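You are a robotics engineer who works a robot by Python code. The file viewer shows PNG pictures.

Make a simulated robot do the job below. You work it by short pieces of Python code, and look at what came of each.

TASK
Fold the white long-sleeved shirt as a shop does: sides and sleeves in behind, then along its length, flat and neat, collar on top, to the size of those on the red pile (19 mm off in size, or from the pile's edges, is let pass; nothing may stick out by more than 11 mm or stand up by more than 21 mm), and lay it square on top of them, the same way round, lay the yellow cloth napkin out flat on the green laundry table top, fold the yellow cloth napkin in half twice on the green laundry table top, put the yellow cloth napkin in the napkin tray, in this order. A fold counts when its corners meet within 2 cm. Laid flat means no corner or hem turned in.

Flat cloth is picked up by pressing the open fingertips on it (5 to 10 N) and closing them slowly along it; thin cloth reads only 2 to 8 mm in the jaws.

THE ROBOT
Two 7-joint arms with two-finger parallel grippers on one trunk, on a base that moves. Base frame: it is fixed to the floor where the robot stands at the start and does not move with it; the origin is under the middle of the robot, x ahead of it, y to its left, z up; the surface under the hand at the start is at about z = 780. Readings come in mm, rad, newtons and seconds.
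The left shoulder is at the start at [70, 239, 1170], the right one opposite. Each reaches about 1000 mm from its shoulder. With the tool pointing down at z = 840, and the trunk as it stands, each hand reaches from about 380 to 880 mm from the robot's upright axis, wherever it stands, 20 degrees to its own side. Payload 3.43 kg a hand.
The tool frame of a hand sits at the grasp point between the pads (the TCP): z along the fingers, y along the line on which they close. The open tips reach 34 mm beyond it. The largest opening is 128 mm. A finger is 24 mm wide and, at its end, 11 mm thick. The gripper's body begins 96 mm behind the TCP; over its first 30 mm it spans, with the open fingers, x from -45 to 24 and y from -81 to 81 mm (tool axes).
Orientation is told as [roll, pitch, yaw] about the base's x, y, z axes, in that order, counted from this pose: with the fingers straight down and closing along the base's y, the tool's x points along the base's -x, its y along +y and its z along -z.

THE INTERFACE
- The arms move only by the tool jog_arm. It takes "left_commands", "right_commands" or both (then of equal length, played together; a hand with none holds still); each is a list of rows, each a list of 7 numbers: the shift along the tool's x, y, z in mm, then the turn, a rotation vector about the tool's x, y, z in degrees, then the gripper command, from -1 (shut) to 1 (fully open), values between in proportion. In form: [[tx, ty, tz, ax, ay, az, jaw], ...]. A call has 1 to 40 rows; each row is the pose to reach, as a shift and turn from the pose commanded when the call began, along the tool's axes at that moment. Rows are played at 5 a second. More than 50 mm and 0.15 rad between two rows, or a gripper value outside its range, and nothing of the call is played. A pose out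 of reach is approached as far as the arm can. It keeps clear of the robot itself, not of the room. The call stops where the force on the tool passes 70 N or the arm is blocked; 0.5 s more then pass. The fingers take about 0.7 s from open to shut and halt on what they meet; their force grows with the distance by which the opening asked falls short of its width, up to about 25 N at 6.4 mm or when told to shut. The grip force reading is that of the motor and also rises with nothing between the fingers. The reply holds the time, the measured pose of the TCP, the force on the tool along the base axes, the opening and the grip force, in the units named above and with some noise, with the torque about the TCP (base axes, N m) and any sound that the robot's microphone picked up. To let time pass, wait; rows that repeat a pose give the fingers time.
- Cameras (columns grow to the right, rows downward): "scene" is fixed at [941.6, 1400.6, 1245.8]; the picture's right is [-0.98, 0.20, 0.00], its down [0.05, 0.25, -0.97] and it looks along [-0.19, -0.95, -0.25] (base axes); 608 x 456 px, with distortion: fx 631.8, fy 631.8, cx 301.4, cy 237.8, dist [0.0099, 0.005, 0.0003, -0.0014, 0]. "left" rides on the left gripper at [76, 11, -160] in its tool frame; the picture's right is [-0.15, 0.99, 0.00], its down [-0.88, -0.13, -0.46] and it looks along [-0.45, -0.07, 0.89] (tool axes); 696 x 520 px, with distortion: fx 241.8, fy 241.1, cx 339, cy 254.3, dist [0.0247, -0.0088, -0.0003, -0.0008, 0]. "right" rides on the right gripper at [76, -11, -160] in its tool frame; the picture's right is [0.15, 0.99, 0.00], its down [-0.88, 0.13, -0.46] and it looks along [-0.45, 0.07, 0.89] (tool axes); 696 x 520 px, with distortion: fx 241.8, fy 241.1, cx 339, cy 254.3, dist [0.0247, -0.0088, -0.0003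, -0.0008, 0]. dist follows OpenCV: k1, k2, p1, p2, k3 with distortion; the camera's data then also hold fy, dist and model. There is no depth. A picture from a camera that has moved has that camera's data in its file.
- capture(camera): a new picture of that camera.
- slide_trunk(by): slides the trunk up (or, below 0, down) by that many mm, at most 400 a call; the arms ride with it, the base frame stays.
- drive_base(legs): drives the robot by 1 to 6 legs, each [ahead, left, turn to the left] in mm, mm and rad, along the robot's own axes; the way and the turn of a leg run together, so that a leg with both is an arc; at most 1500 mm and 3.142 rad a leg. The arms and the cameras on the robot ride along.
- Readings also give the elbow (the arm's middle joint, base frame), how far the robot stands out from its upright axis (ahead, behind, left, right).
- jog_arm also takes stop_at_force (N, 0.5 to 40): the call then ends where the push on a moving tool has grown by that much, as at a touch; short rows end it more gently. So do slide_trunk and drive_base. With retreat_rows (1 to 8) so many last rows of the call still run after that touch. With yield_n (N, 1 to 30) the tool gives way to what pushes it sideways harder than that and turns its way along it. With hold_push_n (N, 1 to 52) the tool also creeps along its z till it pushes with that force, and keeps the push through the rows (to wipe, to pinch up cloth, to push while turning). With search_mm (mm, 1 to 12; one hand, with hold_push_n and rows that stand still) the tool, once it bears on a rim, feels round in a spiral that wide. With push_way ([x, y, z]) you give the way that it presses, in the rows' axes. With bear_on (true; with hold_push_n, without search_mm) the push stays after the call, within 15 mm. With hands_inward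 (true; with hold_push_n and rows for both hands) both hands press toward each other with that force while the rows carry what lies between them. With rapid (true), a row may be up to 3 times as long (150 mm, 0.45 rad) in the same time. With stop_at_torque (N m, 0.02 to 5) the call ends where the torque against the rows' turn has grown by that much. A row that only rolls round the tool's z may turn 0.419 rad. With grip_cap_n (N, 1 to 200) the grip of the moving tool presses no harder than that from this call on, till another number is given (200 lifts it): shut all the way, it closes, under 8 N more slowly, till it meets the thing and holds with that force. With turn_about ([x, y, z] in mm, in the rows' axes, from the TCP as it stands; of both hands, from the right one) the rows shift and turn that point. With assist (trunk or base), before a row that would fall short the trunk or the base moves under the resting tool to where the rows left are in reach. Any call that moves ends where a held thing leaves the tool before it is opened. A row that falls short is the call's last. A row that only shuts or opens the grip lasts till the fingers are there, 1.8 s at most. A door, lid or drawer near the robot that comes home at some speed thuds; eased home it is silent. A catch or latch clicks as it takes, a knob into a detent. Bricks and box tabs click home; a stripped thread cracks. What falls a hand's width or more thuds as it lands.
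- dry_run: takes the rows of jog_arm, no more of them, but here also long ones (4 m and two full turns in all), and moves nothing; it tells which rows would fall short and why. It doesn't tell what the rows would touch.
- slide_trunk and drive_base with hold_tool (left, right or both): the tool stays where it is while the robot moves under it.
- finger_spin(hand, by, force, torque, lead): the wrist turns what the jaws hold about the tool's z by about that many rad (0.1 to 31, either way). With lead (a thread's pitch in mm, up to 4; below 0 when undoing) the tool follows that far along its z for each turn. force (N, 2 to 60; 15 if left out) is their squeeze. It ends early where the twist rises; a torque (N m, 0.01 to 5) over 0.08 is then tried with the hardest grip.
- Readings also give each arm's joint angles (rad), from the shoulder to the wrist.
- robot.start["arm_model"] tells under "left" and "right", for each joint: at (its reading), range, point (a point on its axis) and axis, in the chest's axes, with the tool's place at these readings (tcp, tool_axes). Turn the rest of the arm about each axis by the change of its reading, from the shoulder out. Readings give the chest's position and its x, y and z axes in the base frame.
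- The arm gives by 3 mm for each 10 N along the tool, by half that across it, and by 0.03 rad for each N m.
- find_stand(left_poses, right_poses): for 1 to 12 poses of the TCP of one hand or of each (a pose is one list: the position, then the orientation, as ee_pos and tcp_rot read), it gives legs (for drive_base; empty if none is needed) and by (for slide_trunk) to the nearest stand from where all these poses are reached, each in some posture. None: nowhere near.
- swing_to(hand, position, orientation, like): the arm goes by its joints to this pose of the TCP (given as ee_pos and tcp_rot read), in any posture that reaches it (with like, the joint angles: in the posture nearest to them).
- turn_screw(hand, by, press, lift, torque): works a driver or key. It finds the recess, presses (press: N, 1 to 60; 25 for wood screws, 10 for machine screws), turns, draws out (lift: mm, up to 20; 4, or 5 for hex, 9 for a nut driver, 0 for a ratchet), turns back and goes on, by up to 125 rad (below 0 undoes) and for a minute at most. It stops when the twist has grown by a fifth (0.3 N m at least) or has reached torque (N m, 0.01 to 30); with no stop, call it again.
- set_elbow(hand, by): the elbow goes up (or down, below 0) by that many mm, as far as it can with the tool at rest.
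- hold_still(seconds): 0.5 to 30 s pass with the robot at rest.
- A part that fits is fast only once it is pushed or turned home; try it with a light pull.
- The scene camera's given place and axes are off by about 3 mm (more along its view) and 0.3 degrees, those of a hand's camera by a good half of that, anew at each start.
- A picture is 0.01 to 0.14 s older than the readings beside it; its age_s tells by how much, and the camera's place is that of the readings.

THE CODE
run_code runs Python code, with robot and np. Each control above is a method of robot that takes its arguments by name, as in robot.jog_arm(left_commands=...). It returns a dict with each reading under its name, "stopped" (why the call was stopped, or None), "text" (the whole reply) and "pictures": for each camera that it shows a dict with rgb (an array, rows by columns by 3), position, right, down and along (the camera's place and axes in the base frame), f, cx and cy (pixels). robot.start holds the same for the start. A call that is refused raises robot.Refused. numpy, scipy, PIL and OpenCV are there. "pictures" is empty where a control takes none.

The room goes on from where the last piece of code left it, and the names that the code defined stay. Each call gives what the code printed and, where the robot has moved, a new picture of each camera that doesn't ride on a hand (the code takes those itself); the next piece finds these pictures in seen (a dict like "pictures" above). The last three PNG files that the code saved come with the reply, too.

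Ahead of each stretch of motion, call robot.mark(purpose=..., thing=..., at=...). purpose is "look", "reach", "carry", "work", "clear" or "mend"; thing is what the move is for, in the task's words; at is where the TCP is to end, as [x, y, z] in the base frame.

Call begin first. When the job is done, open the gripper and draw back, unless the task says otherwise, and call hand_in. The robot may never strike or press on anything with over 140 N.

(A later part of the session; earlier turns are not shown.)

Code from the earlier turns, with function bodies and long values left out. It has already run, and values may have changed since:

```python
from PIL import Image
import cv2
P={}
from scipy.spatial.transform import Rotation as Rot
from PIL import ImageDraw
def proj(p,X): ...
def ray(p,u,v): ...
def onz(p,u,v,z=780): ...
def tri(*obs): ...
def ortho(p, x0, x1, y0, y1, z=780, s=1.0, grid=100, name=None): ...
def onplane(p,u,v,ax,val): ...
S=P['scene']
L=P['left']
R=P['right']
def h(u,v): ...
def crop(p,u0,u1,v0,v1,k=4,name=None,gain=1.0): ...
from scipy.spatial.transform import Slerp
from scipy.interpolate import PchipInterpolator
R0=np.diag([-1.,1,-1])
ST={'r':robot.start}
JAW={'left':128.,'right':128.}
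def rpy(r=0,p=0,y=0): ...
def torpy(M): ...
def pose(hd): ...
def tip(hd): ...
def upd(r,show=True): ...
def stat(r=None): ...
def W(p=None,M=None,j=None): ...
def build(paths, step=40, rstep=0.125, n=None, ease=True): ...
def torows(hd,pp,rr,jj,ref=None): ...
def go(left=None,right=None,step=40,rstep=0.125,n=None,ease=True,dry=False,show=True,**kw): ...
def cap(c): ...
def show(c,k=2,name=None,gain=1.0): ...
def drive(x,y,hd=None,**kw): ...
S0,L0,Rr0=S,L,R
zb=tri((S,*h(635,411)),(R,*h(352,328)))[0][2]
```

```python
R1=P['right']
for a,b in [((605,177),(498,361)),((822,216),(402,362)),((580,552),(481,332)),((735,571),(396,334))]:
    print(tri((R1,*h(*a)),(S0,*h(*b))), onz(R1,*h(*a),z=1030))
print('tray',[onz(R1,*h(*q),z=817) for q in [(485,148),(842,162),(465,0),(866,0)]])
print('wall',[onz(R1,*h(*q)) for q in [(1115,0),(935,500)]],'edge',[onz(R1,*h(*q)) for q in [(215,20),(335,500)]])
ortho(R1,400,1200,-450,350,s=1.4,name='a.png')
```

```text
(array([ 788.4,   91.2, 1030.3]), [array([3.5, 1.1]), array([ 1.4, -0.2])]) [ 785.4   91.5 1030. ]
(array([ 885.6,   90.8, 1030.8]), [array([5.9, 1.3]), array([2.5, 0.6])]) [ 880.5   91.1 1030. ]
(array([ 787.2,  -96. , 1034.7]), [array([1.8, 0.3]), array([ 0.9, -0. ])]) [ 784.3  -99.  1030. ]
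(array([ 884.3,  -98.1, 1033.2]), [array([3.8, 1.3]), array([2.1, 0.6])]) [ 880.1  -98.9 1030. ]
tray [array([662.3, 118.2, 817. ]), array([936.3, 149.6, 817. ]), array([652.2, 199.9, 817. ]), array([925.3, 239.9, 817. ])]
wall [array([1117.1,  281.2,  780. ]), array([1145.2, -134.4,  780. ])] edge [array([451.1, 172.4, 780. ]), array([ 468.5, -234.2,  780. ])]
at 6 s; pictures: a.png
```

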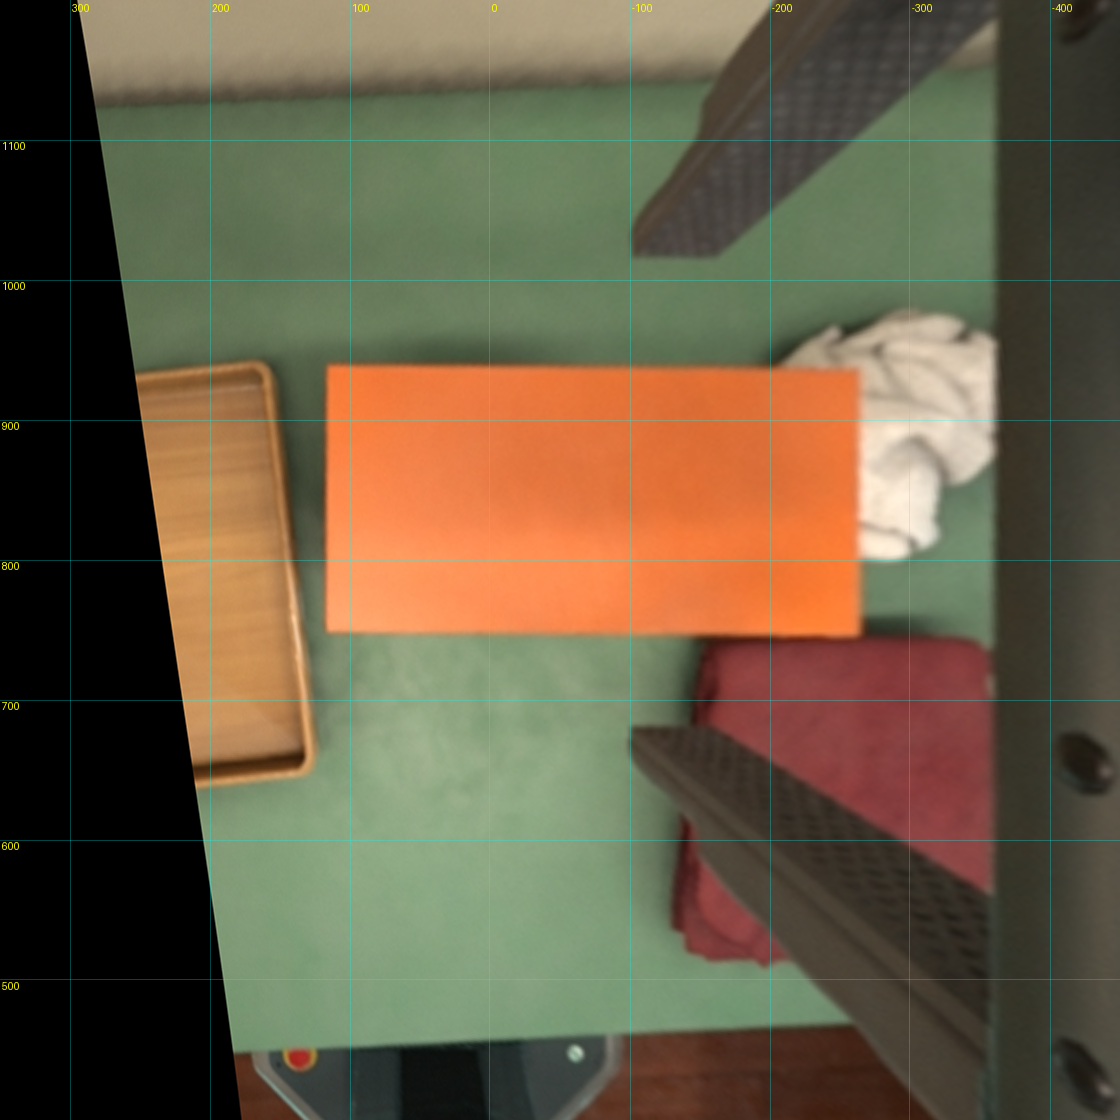

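```python
BOX=np.array([833,-4,990.])
robot.mark(purpose='reach',thing='orange box (to clear room for folding)',at=BOX.tolist())
go(right=W(BOX,rpy(0,0,-90)),step=30)
go(right=W(j=0),n=3)
robot.mark(purpose='carry',thing='orange box (to clear room for folding)',at=[833,-4,1010])
go(right=W(BOX+[0,0,20]),n=3)
```

```text
t 7.8 stopped: None base [147.0, 0.3, 0.005] chestz 1170.4
  left [568.3, 363.7, 1098.5] [-0.1, 0.2, 0.1] F [0.1, -0.9, -0.3] open 128.1 gf 0.0 elb [317.9, 582.1, 1404.6]
  right [833.7, -5.2, 989.0] [-0.1, -0.3, -90.2] F [0.6, -0.7, 0.0] open 128.2 gf 0.1 elb [639.2, -283.0, 1226.3]
  > right joints allow a turn about the tool's z of: [3.84, -2.443]
t 8.8 stopped: None base [147.0, 0.3, 0.005] chestz 1170.4
  left [568.3, 363.6, 1098.6] [-0.1, 0.2, 0.1] F [0.0, -0.7, -0.2] open 128.1 gf 0.1 elb [317.9, 582.1, 1404.6]
  right [833.4, -5.2, 988.8] [0.1, 0.1, -90.1] F [-2.4, -0.9, 0.2] open 100.0 gf 25.4 elb [636.2, -285.4, 1227.8]
  > right joints allow a turn about the tool's z of: [3.84, -2.443]
t 10.5 stopped: None base [147.0, 0.3, 0.005] chestz 1169.0
  left [568.2, 363.1, 1098.4] [-0.1, 0.2, 0.1] F [0.4, -1.1, 0.7] open 128.1 gf 0.0 elb [316.6, 582.8, 1409.5]
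  right [833.3, -1.8, 1010.2] [0.0, 0.1, -89.8] F [0.7, 0.0, -19.2] open 99.9 gf 25.2 elb [635.3, -284.0, 1236.8]
  > right joints allow a turn about the tool's z of: [3.84, -2.443]
at 11 s; pictures: scene
```

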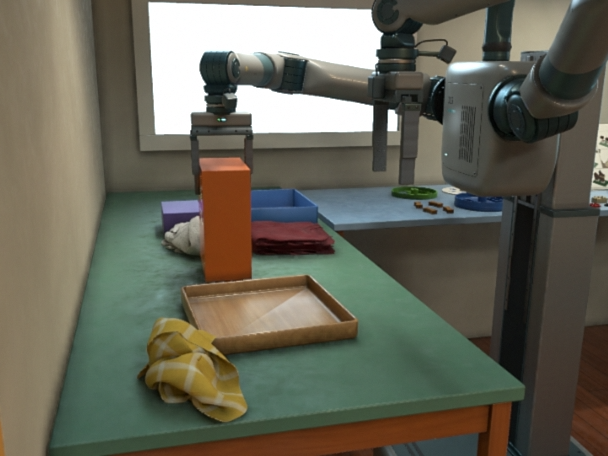

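```python
robot.mark(purpose='carry',thing='orange box (to clear room for folding)',at=[665,-552,996])
path=[W([780,-15,1105]),W([690,-250,1120]),W([665,-552,1115])]
go(right=path,dry=True)
go(right=path,step=30)
p=show('right')
```

```text
dry 19 every row is in reach
t 16.6 stopped: None base [147.0, 0.3, 0.005] chestz 1167.6
  left [569.5, 360.1, 1098.8] [0.0, 0.2, 0.1] F [0.4, -0.4, -0.8] open 128.1 gf 0.1 elb [316.0, 580.3, 1405.0]
  right [663.9, -553.1, 1114.0] [0.1, 0.2, -89.7] F [0.3, -0.1, -18.8] open 99.9 gf 25.4 elb [357.0, -638.1, 1224.4]
  > right joints allow a turn about the tool's z of: [4.189, -1.745]
at 17 s; pictures: scene, right.png
```

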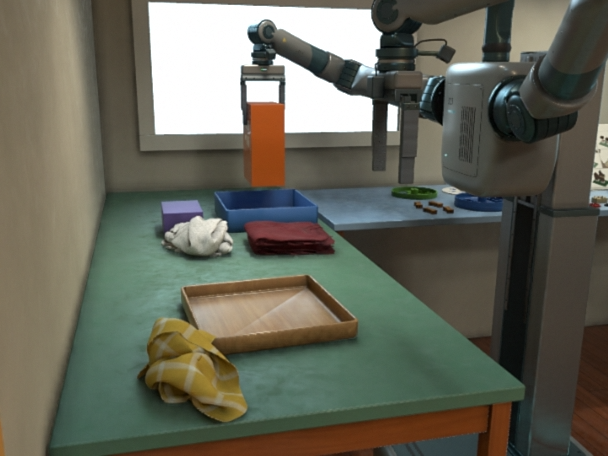

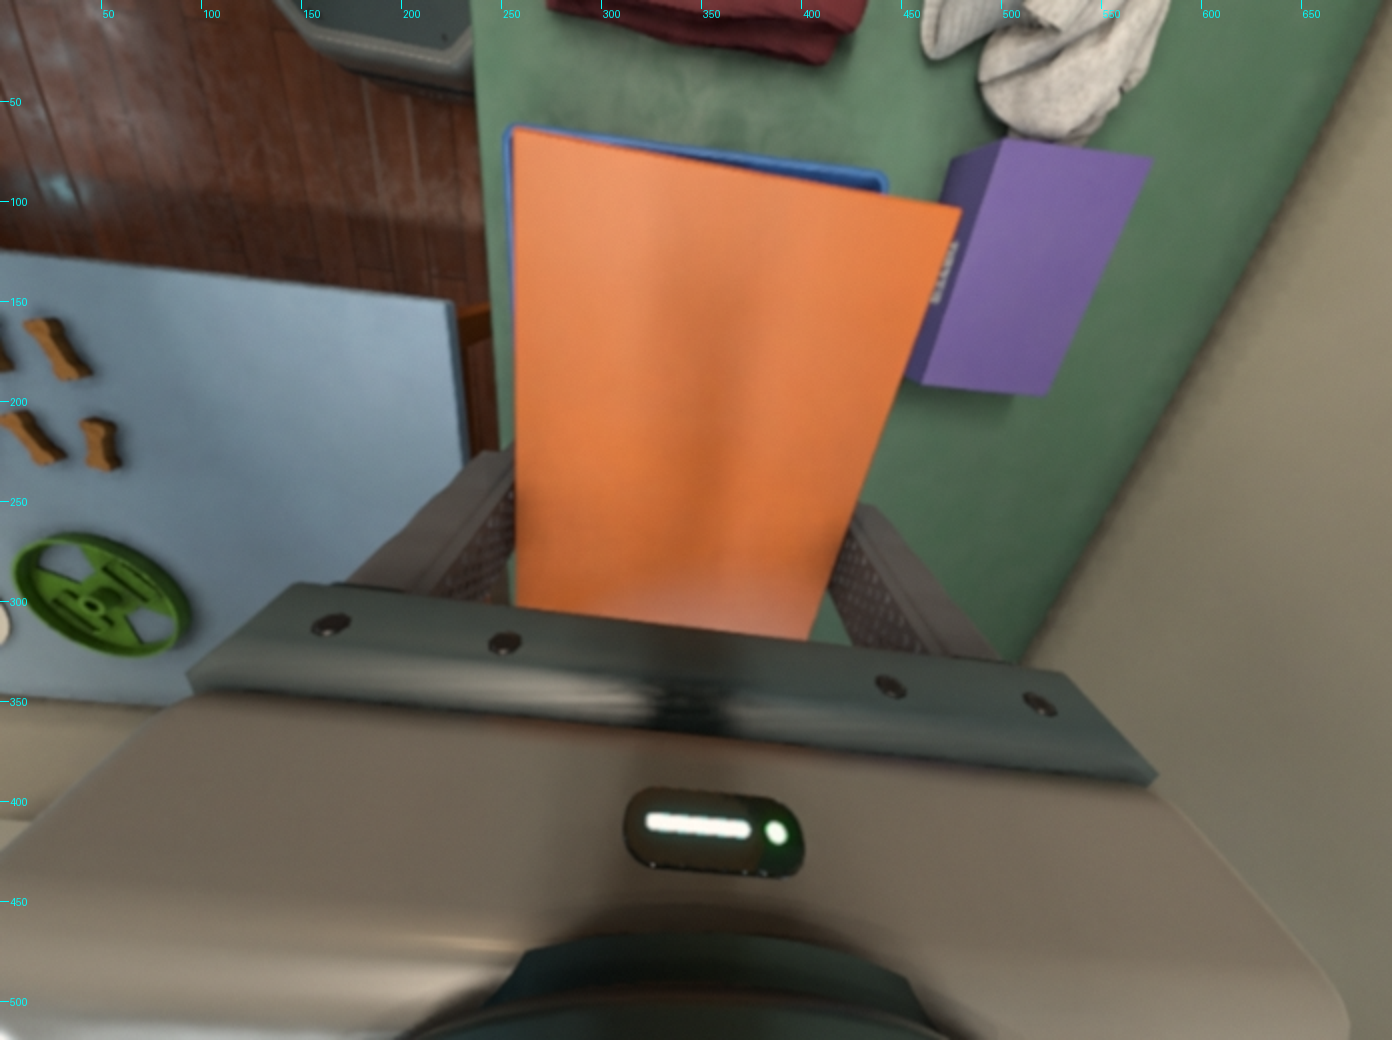

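```python
R2=P['right']
print([onz(R2,*h(*q),z=1155) for q in [(515,127),(962,208)]])
print('bin rim',[onz(R2,*h(*q),z=865) for q in [(505,125),(887,173)]])
print('purple top',[onz(R2,*h(*q),z=853) for q in [(1005,139),(1152,157),(1047,394),(922,384)]],'foot',[onz(R2,*h(*q)) for q in [(950,160),(905,380)]])
print('wall',[onz(R2,*h(*q)) for q in [(1380,20),(1020,660)]])
crop(cap('scene'),150,350,80,270,k=5,name='a.png',gain=1.3)
```

```text
[array([ 615.9, -457.3, 1155. ]), array([ 707.8, -457. , 1155. ])]
bin rim [array([ 524.3, -412.2,  865. ]), array([ 786.4, -399.2,  865. ])]
purple top [array([ 864.7, -366.4,  853. ]), array([ 971.9, -360.8,  853. ]), array([ 981.2, -528.6,  853. ]), array([ 871.9, -535.9,  853. ])] foot [array([ 863.1, -367.2,  780. ]), array([ 891.9, -545. ,  780. ])]
wall [array([1157.4, -227.4,  780. ]), array([1177.6, -880.2,  780. ])]
at 17 s; pictures: a.png
```

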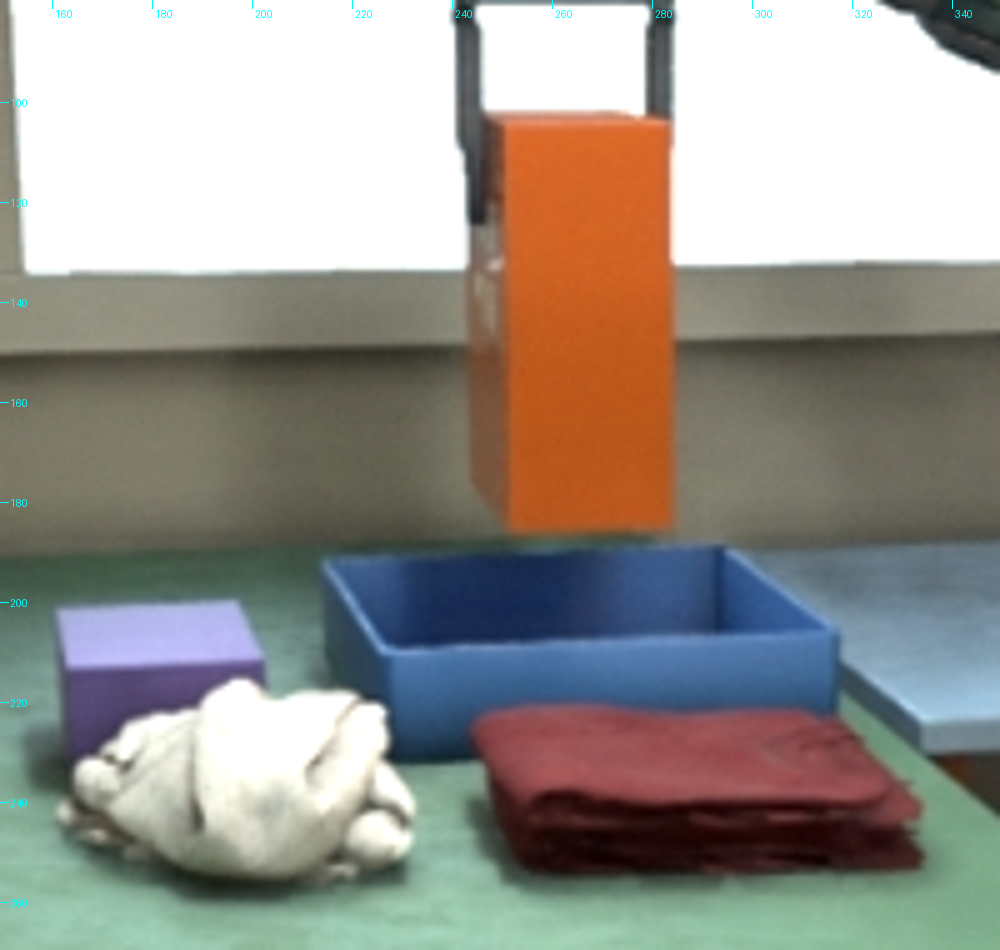

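```python
go(right=W([665,-552,1008]),step=25,show=False)
go(right=W([665,-552,982]),step=4,ease=False,stop_at_force=14)
```

```text
t 20.2 stopped: stopped in row 7 (right hand): the force on the tool changed by as much as was asked; the commanded pose now lies on the row's line, as far along as the tool got base [147.0, 0.3, 0.005] chestz 1169.8
  left [569.6, 360.2, 1098.8] [0.0, 0.2, 0.1] F [0.5, -0.5, -0.3] open 128.1 gf 0.1 elb [319.2, 581.9, 1407.0]
  right [666.5, -550.1, 994.6] [-0.2, 0.0, -89.9] F [-0.5, 1.4, -14.4] open 99.9 gf 24.6 elb [342.8, -647.2, 1189.9]
  > right joints allow a turn about the tool's z of: [4.189, -1.745]
  > stopped in row 7 (right hand): the force on the tool changed by as much as was asked; the commanded pose now lies on the row's line, as far along as the tool got
at 20 s; pictures: scene
```

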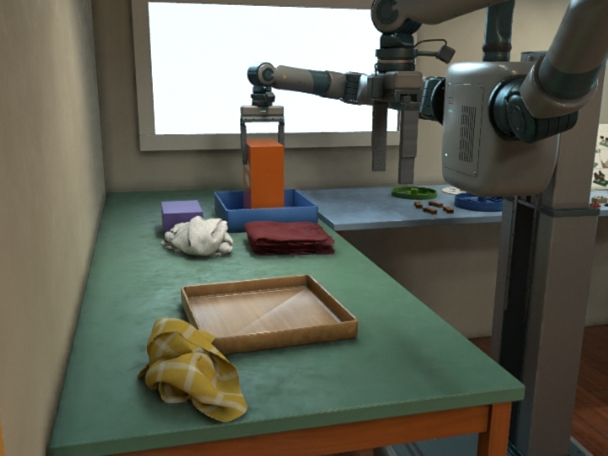

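```python
go(right=W([666,-550,991]),n=1,show=False)
BOXPARK=pose('right')[0].copy(); print(BOXPARK, ST['r']['right_wrist_force'])
robot.mark(purpose='clear',thing='orange box (to clear room for folding)',at=[666,-550,1100])
go(right=W(j=128),n=2,show=False)
robot.mark(purpose='reach',thing='white long-sleeved shirt',at=[870,-240,1010])
go(right=[W([666,-550,1095]),W([760,-400,1110],rpy(0,0,-60)),W([870,-235,1010],rpy(0,0,0))])
p=show('right')
ortho(p,700,1100,-450,-50,z=840,s=3,grid=50,name='a.png')
```

```text
[ 666.2 -550.2  994.5] [1.4, -0.4, -6.7]
t 28.0 stopped: None base [147.0, 0.3, 0.005] chestz 1167.3
  left [567.7, 363.6, 1099.4] [-0.1, 0.2, 0.1] F [-0.8, 0.3, -0.8] open 128.1 gf 0.0 elb [315.3, 583.0, 1406.5]
  right [868.9, -232.2, 1007.2] [-0.1, -0.2, -0.5] F [0.6, -0.8, -0.2] open 127.6 gf 0.0 elb [594.9, -433.2, 1208.8]
  > right joints allow a turn about the tool's z of: [5.411, -0.524]
at 28 s; pictures: scene, right.png, a.png
```

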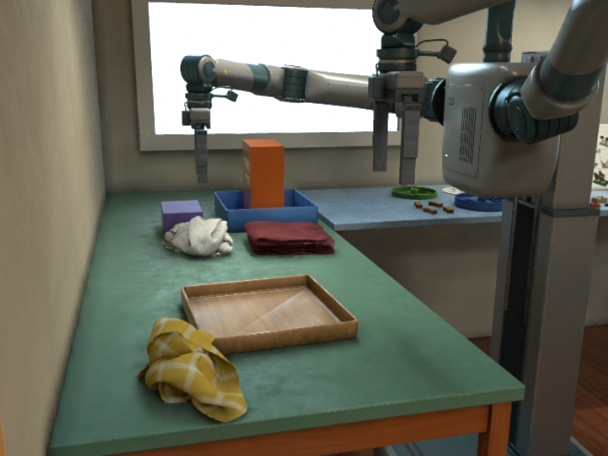

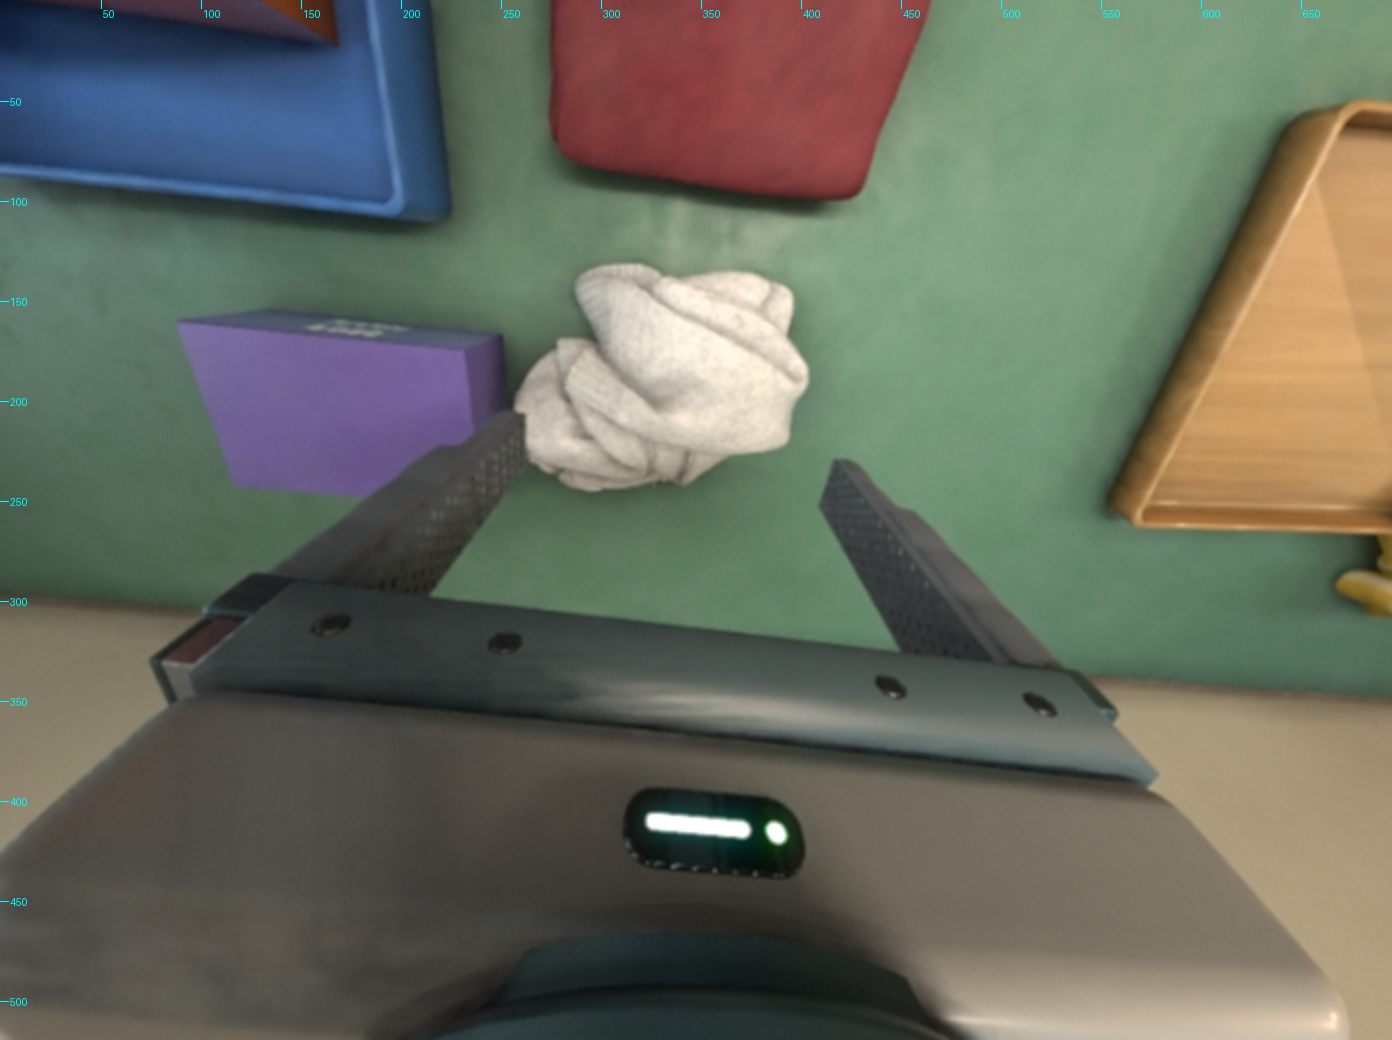

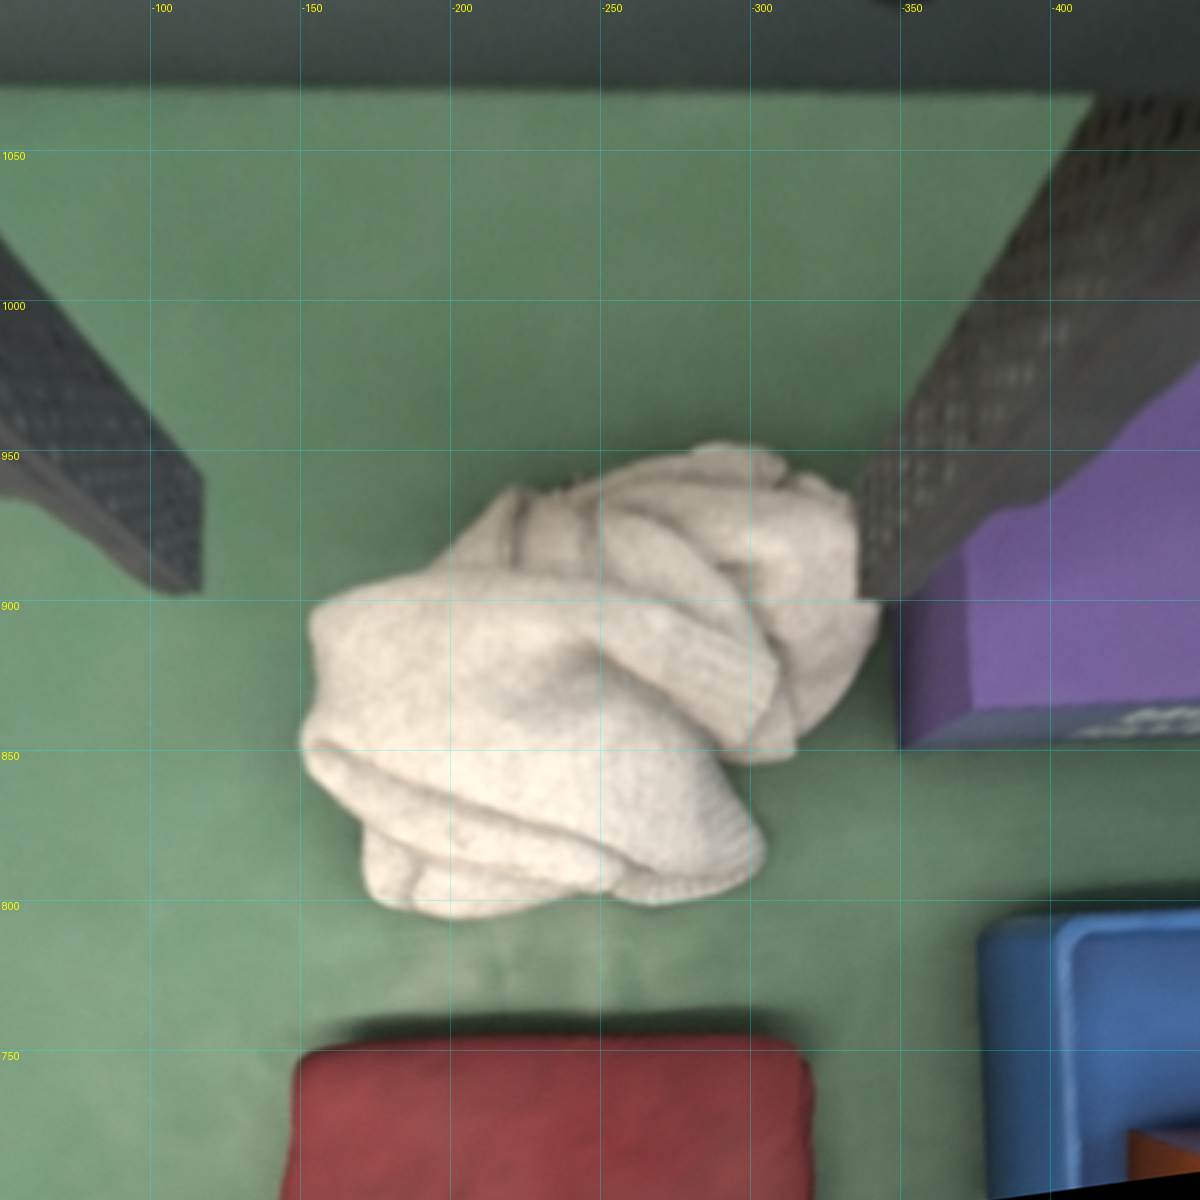

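```python
def capn(c,n=6):
    ps=[cap(c) for _ in range(n)]
    q=dict(ps[-1]); q['rgb']=np.mean([p['rgb'].astype(np.float32) for p in ps],0).round().astype(np.uint8)
    for k in ('position','right','down','along'): q[k]=np.mean([p[k] for p in ps],0)
    P[c]=q; return q
def enh(p,sig=2.0,amt=1.5,clahe=2.0):
    q=dict(p); lab=cv2.cvtColor(p['rgb'],cv2.COLOR_RGB2LAB); l=lab[...,0].astype(np.float32)
    l=np.clip(l+amt*(l-cv2.GaussianBlur(l,(0,0),sig)),0,255).astype(np.uint8)
    if clahe: l=cv2.createCLAHE(clahe,(6,6)).apply(l)
    lab[...,0]=l; q['rgb']=cv2.cvtColor(lab,cv2.COLOR_LAB2RGB); return q
R3=capn('right'); S3=capn('scene')
crop(enh(R3),245,415,120,255,k=7,name='a.png')
crop(enh(S3),150,250,200,270,k=10,name='b.png')
```

```text
at 28 s; pictures: a.png, b.png
```

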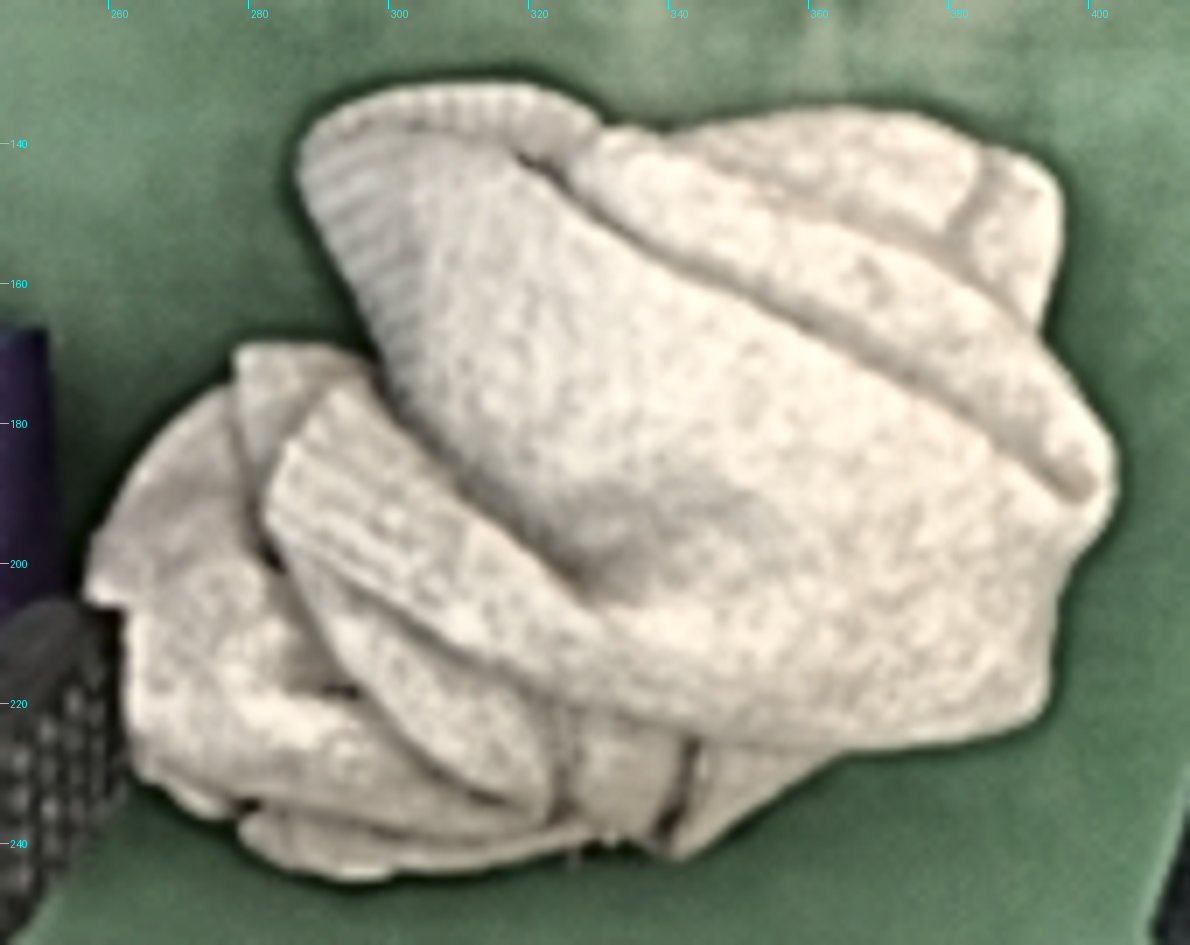

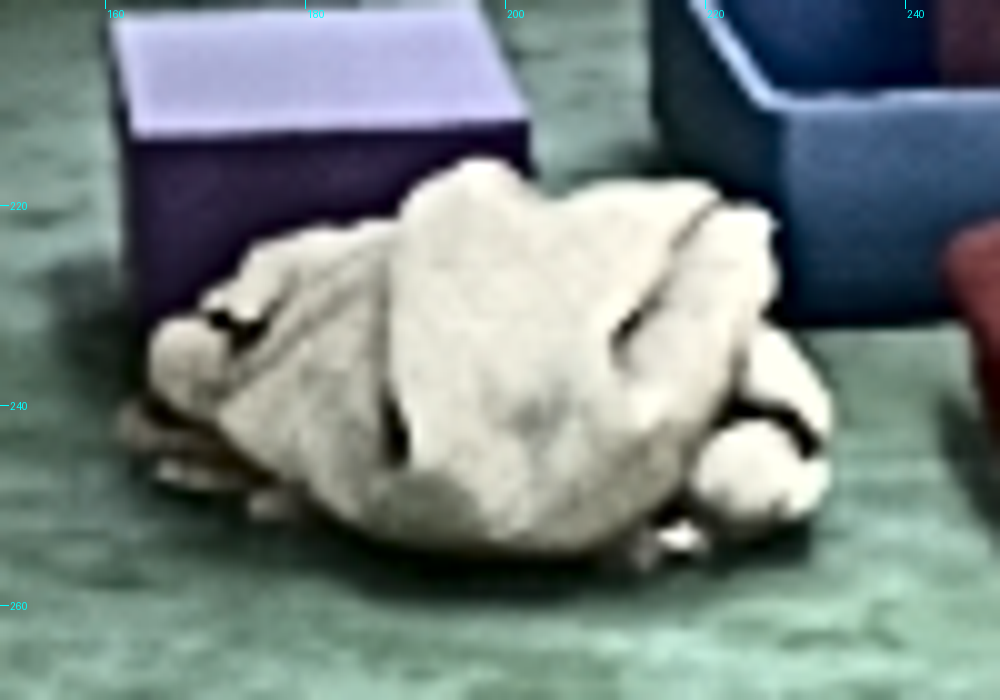

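```python
# refine the scene camera's axes from points known in the hand pictures (box top corners, purple box corner)
pairs=[([785.4,91.5,1030],h(498,361)),([880.5,91.1,1030],h(402,362)),([784.3,-99,1030],h(481,332)),([880.1,-98.9,1030],h(396,334))]
for X,uv in pairs: print(proj(S0,X)-uv)
print(tri((R3,290,187),(S3,197.5,216)), tri((R3,305,198),(S3,197.5,216)),tri((R3,300,137),(S3,222,219)))
print(tri((R3,290,187),(R2,*h(1040,0))))
for z in (840,860,880): print(z,onz(R3,291,188,z),onz(R3,330,213,z), proj(S3,onz(R3,291,188,z)))
print('purple', tri((R3,*h(465,350)),(S3,202.3,211.7)),tri((R3,*h(465,350)),(R2,*h(1005,139))))
```

```text
[ 2.84874217 -0.03471903]
[5.05925485 0.88845242]
[2.04982231 1.70441503]
[3.91541248 1.83635469]
(array([ 875.3, -295.8,  869.4]), [array([-1.9, 11.1]), array([4.9, 1.1])]) (array([ 880.2, -275.9,  874.6]), [array([-1.4,  7.4]), array([3.3, 0.9])]) (array([ 814.8, -287.4,  862.9]), [array([-1.1,  8.1]), array([3.1, 0.1])])
(array([ 861.7, -295.6,  849.1]), [array([ 1.8, -3.4]), array([3.2, 2.1])])
840 [ 869.6 -297.9  840. ] [ 896.2 -242.8  840. ] [204.88829046 227.3481796 ]
860 [ 864.8 -294.5  860. ] [ 889.8 -242.8  860. ] [206.45413207 220.409191  ]
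880 [ 860.1 -291.1  880. ] [ 883.4 -242.8  880. ] [207.99558987 213.4125555 ]
purple (array([ 865.1, -363.6,  867.8]), [array([-0.8,  6.4]), array([2.6, 0.6])]) (array([ 861.1, -367.1,  857.3]), [array([-0.6,  1. ]), array([-0.8, -0.6])])
at 28 s; pictures: none, as the robot has not moved
```

```python
_cap=cap
def cap(c):
    p=dict(robot.capture(camera=c)['pictures'][c])
    if c=='scene': p['cx']=p['cx']-3.5; p['cy']=p['cy']-1.0
    P[c]=p; return p
def marks(im,p,pts,u0=0,v0=0,k=2,col=(255,0,0)):
    d=ImageDraw.Draw(im)
    for X in pts:
        u,v=proj(p,X); x=(u-u0+.5)*k; y=(v-v0+.5)*k
        d.line([(x-6,y),(x+6,y)],fill=col); d.line([(x,y-6),(x,y+6)],fill=col)
    return im
robot.mark(purpose='reach',thing='white long-sleeved shirt',at=[869,-283,880])
go(right=W([869,-283,940],rpy(0,0,-112),50))
R4=capn('right',3)
im=crop(enh(R4),180,520,80,330,k=4); marks(im,R4,[[869,-283,z] for z in (870,850)],180,80,4).save('a.png')
```

```text
t 32.2 stopped: None base [147.0, 0.3, 0.005] chestz 1171.0
  left [567.7, 363.4, 1099.5] [-0.1, 0.2, 0.1] F [-0.7, -0.4, -0.9] open 128.1 gf 0.1 elb [318.4, 584.9, 1409.3]
  right [871.5, -286.5, 939.7] [-0.2, -0.1, -111.5] F [0.2, 1.1, 0.1] open 49.7 gf 0.0 elb [580.3, -466.5, 1174.5]
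  > right joints allow a turn about the tool's z of: [3.491, -2.443]
at 32 s; pictures: scene, a.png
```

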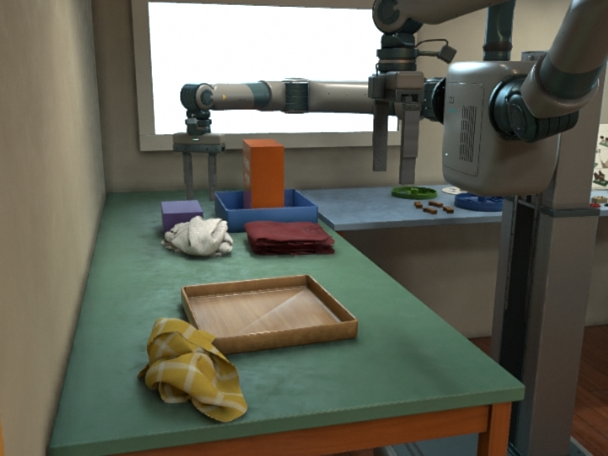

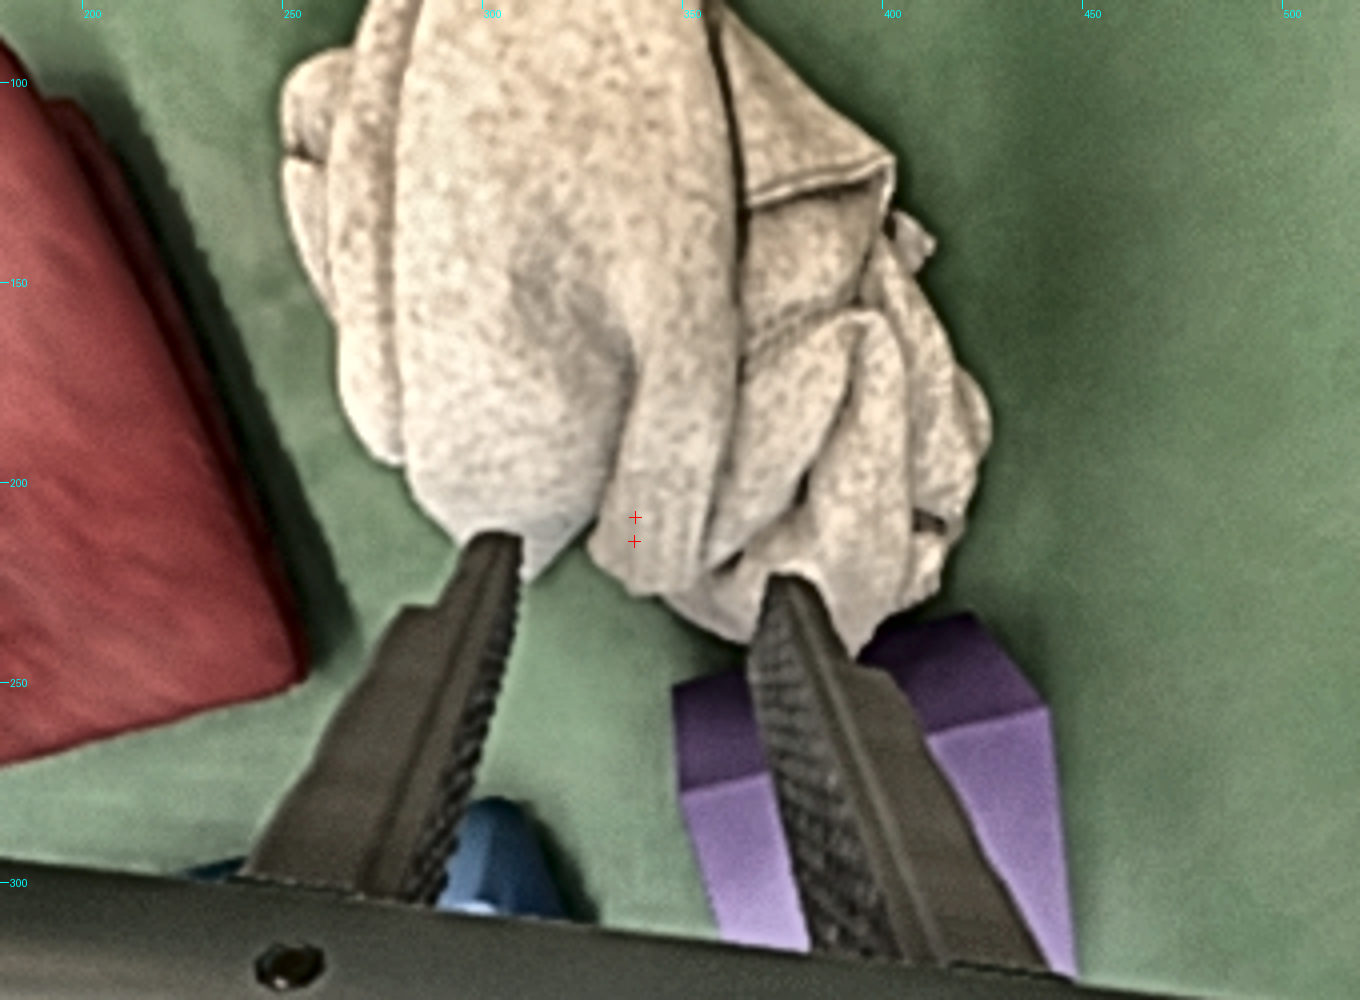

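```python
print(tri((R3,292,175),(R4,327,215)),tri((R3,283,192),(R4,341,228)),tri((R3,328,204),(R4,338,169)))
```

```text
(array([ 854. , -296.7,  826.8]), [array([ 2.2, -0.7]), array([1.6, 2.2])]) (array([ 869. , -301.4,  864. ]), [array([ 1.7, -0.7]), array([1.3, 1.7])]) (array([ 878.8, -245.1,  856. ]), [array([ 1.4, -0.3]), array([1.1, 1.8])])
at 32 s; pictures: none, as the robot has not moved
```

```python
robot.mark(purpose='reach',thing='white long-sleeved shirt',at=[870,-284,874])
go(right=W([870,-284,874],rpy(0,0,-112),46),step=20)
go(right=W(j=0),n=3)
robot.mark(purpose='carry',thing='white long-sleeved shirt',at=[860,-230,1100])
go(right=[W([870,-270,950]),W([860,-220,1100])],step=30)
show('right');
```

```text
t 33.9 stopped: None base [147.0, 0.3, 0.005] chestz 1171.0
  left [567.6, 363.4, 1099.5] [-0.1, 0.2, 0.1] F [0.6, 0.1, -1.0] open 128.1 gf 0.0 elb [318.4, 584.9, 1409.3]
  right [869.5, -282.4, 871.7] [0.1, 0.1, -112.2] F [0.5, 0.4, 0.7] open 46.0 gf 0.1 elb [575.8, -464.4, 1140.0]
  > right joints allow a turn about the tool's z of: [3.491, -2.443]
t 40.2 stopped: None base [147.0, 0.3, 0.005] chestz 1171.0
  left [567.7, 363.4, 1099.5] [-0.1, 0.2, 0.1] F [-0.6, 0.6, 0.1] open 128.1 gf 0.0 elb [318.4, 584.9, 1409.3]
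  right [869.3, -282.4, 871.8] [-0.3, 0.3, -112.1] F [-0.4, -0.5, 0.0] open 5.5 gf 3.0 elb [578.5, -463.8, 1136.9]
  > right joints allow a turn about the tool's z of: [3.491, -2.443]
t 42.5 stopped: None base [147.0, 0.3, 0.005] chestz 1164.9
  left [567.9, 363.6, 1099.3] [-0.1, 0.2, 0.1] F [-0.5, -0.2, 0.1] open 128.1 gf 0.1 elb [316.3, 582.7, 1403.5]
  right [857.1, -218.9, 1101.6] [-0.3, 0.3, -112.1] F [0.0, 0.7, -0.3] open 5.4 gf 3.1 elb [592.1, -423.3, 1257.3]
  > right joints allow a turn about the tool's z of: [3.491, -2.443]
at 43 s; pictures: scene, right.png
```

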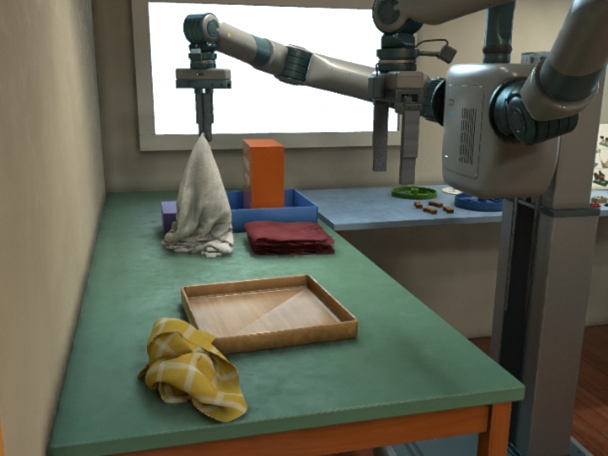

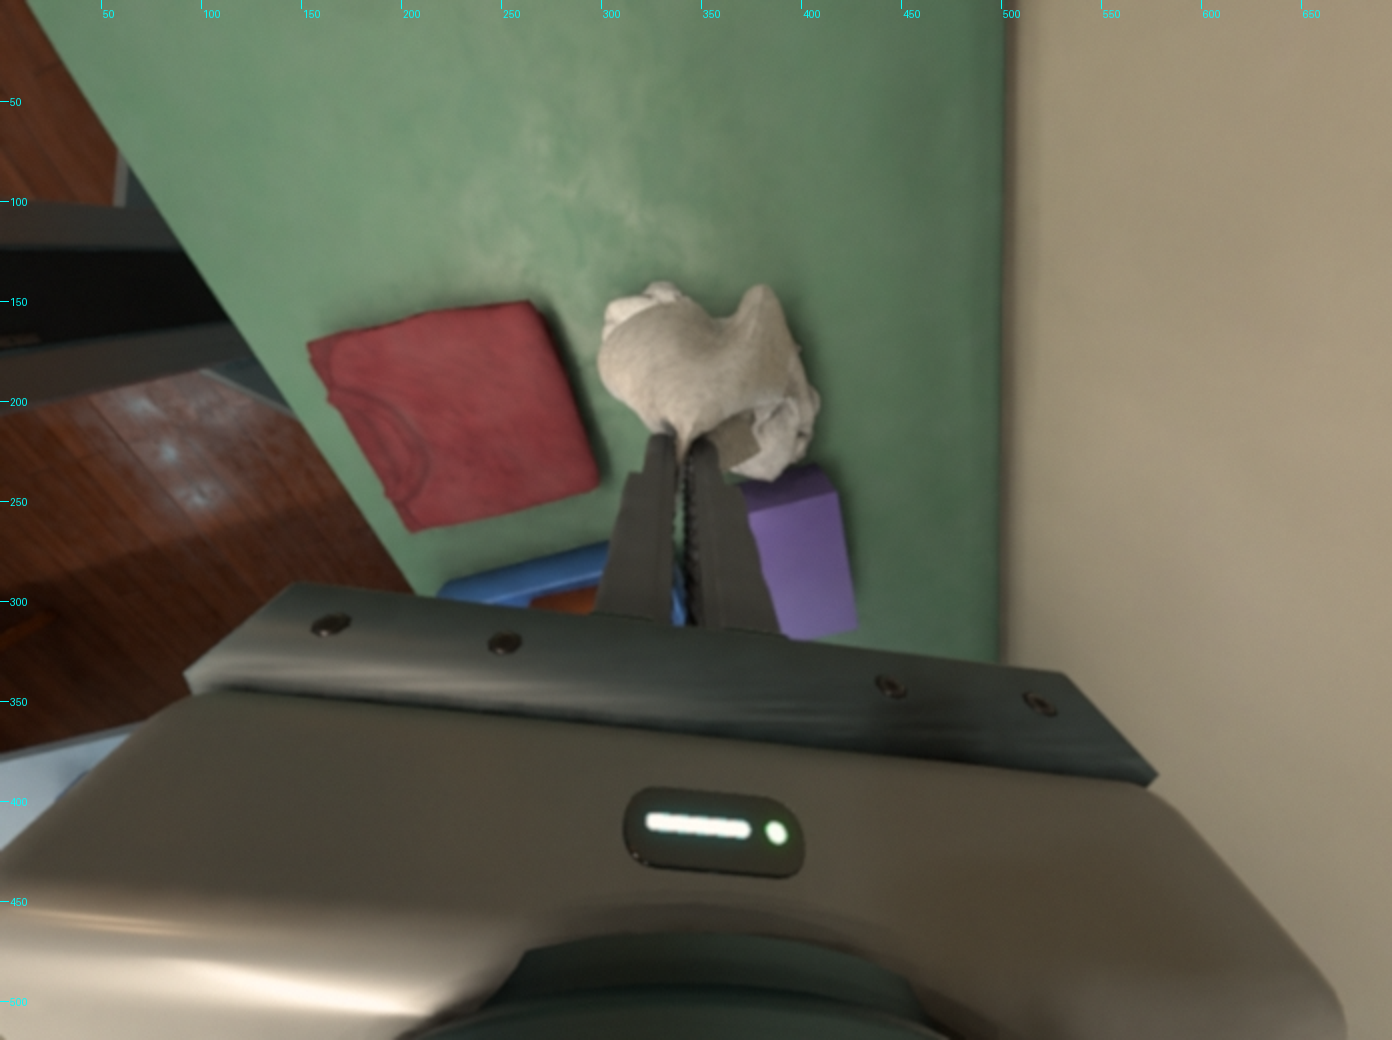

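```python
robot.mark(purpose='carry',thing='white long-sleeved shirt',at=[780,-30,1520])
upd(robot.slide_trunk(by=250))
go(right=[W([830,-120,1450]),W([780,-30,1520])],step=30)
S5=capn('scene',4); crop(enh(S5,clahe=1.0),130,370,0,300,k=4,name='a.png')
show('right');
```

```text
t 47.5 stopped: None base [147.0, 0.3, 0.005] chestz 1414.1
  left [568.8, 363.0, 1347.9] [-0.1, 0.2, 0.1] F [-0.4, -0.7, -0.2] open 128.1 gf 0.1 elb [316.4, 584.0, 1653.2]
  right [857.9, -219.8, 1351.9] [0.2, 0.2, -112.2] F [-0.4, 1.2, -0.9] open 5.4 gf 2.9 elb [592.5, -424.2, 1507.3]
t 50.5 stopped: None base [147.1, 0.3, 0.005] chestz 1414.0
  left [568.4, 363.3, 1348.2] [-0.1, 0.2, 0.1] F [-0.6, 0.3, 0.7] open 128.1 gf 0.0 elb [314.6, 585.0, 1651.0]
  right [780.7, -29.9, 1519.9] [0.2, 0.2, -112.2] F [-0.9, 0.4, -1.5] open 5.4 gf 2.4 elb [565.2, -281.5, 1655.2]
  > right joints allow a turn about the tool's z of: [3.665, -2.793]
at 53 s; pictures: scene, a.png, right.png
```

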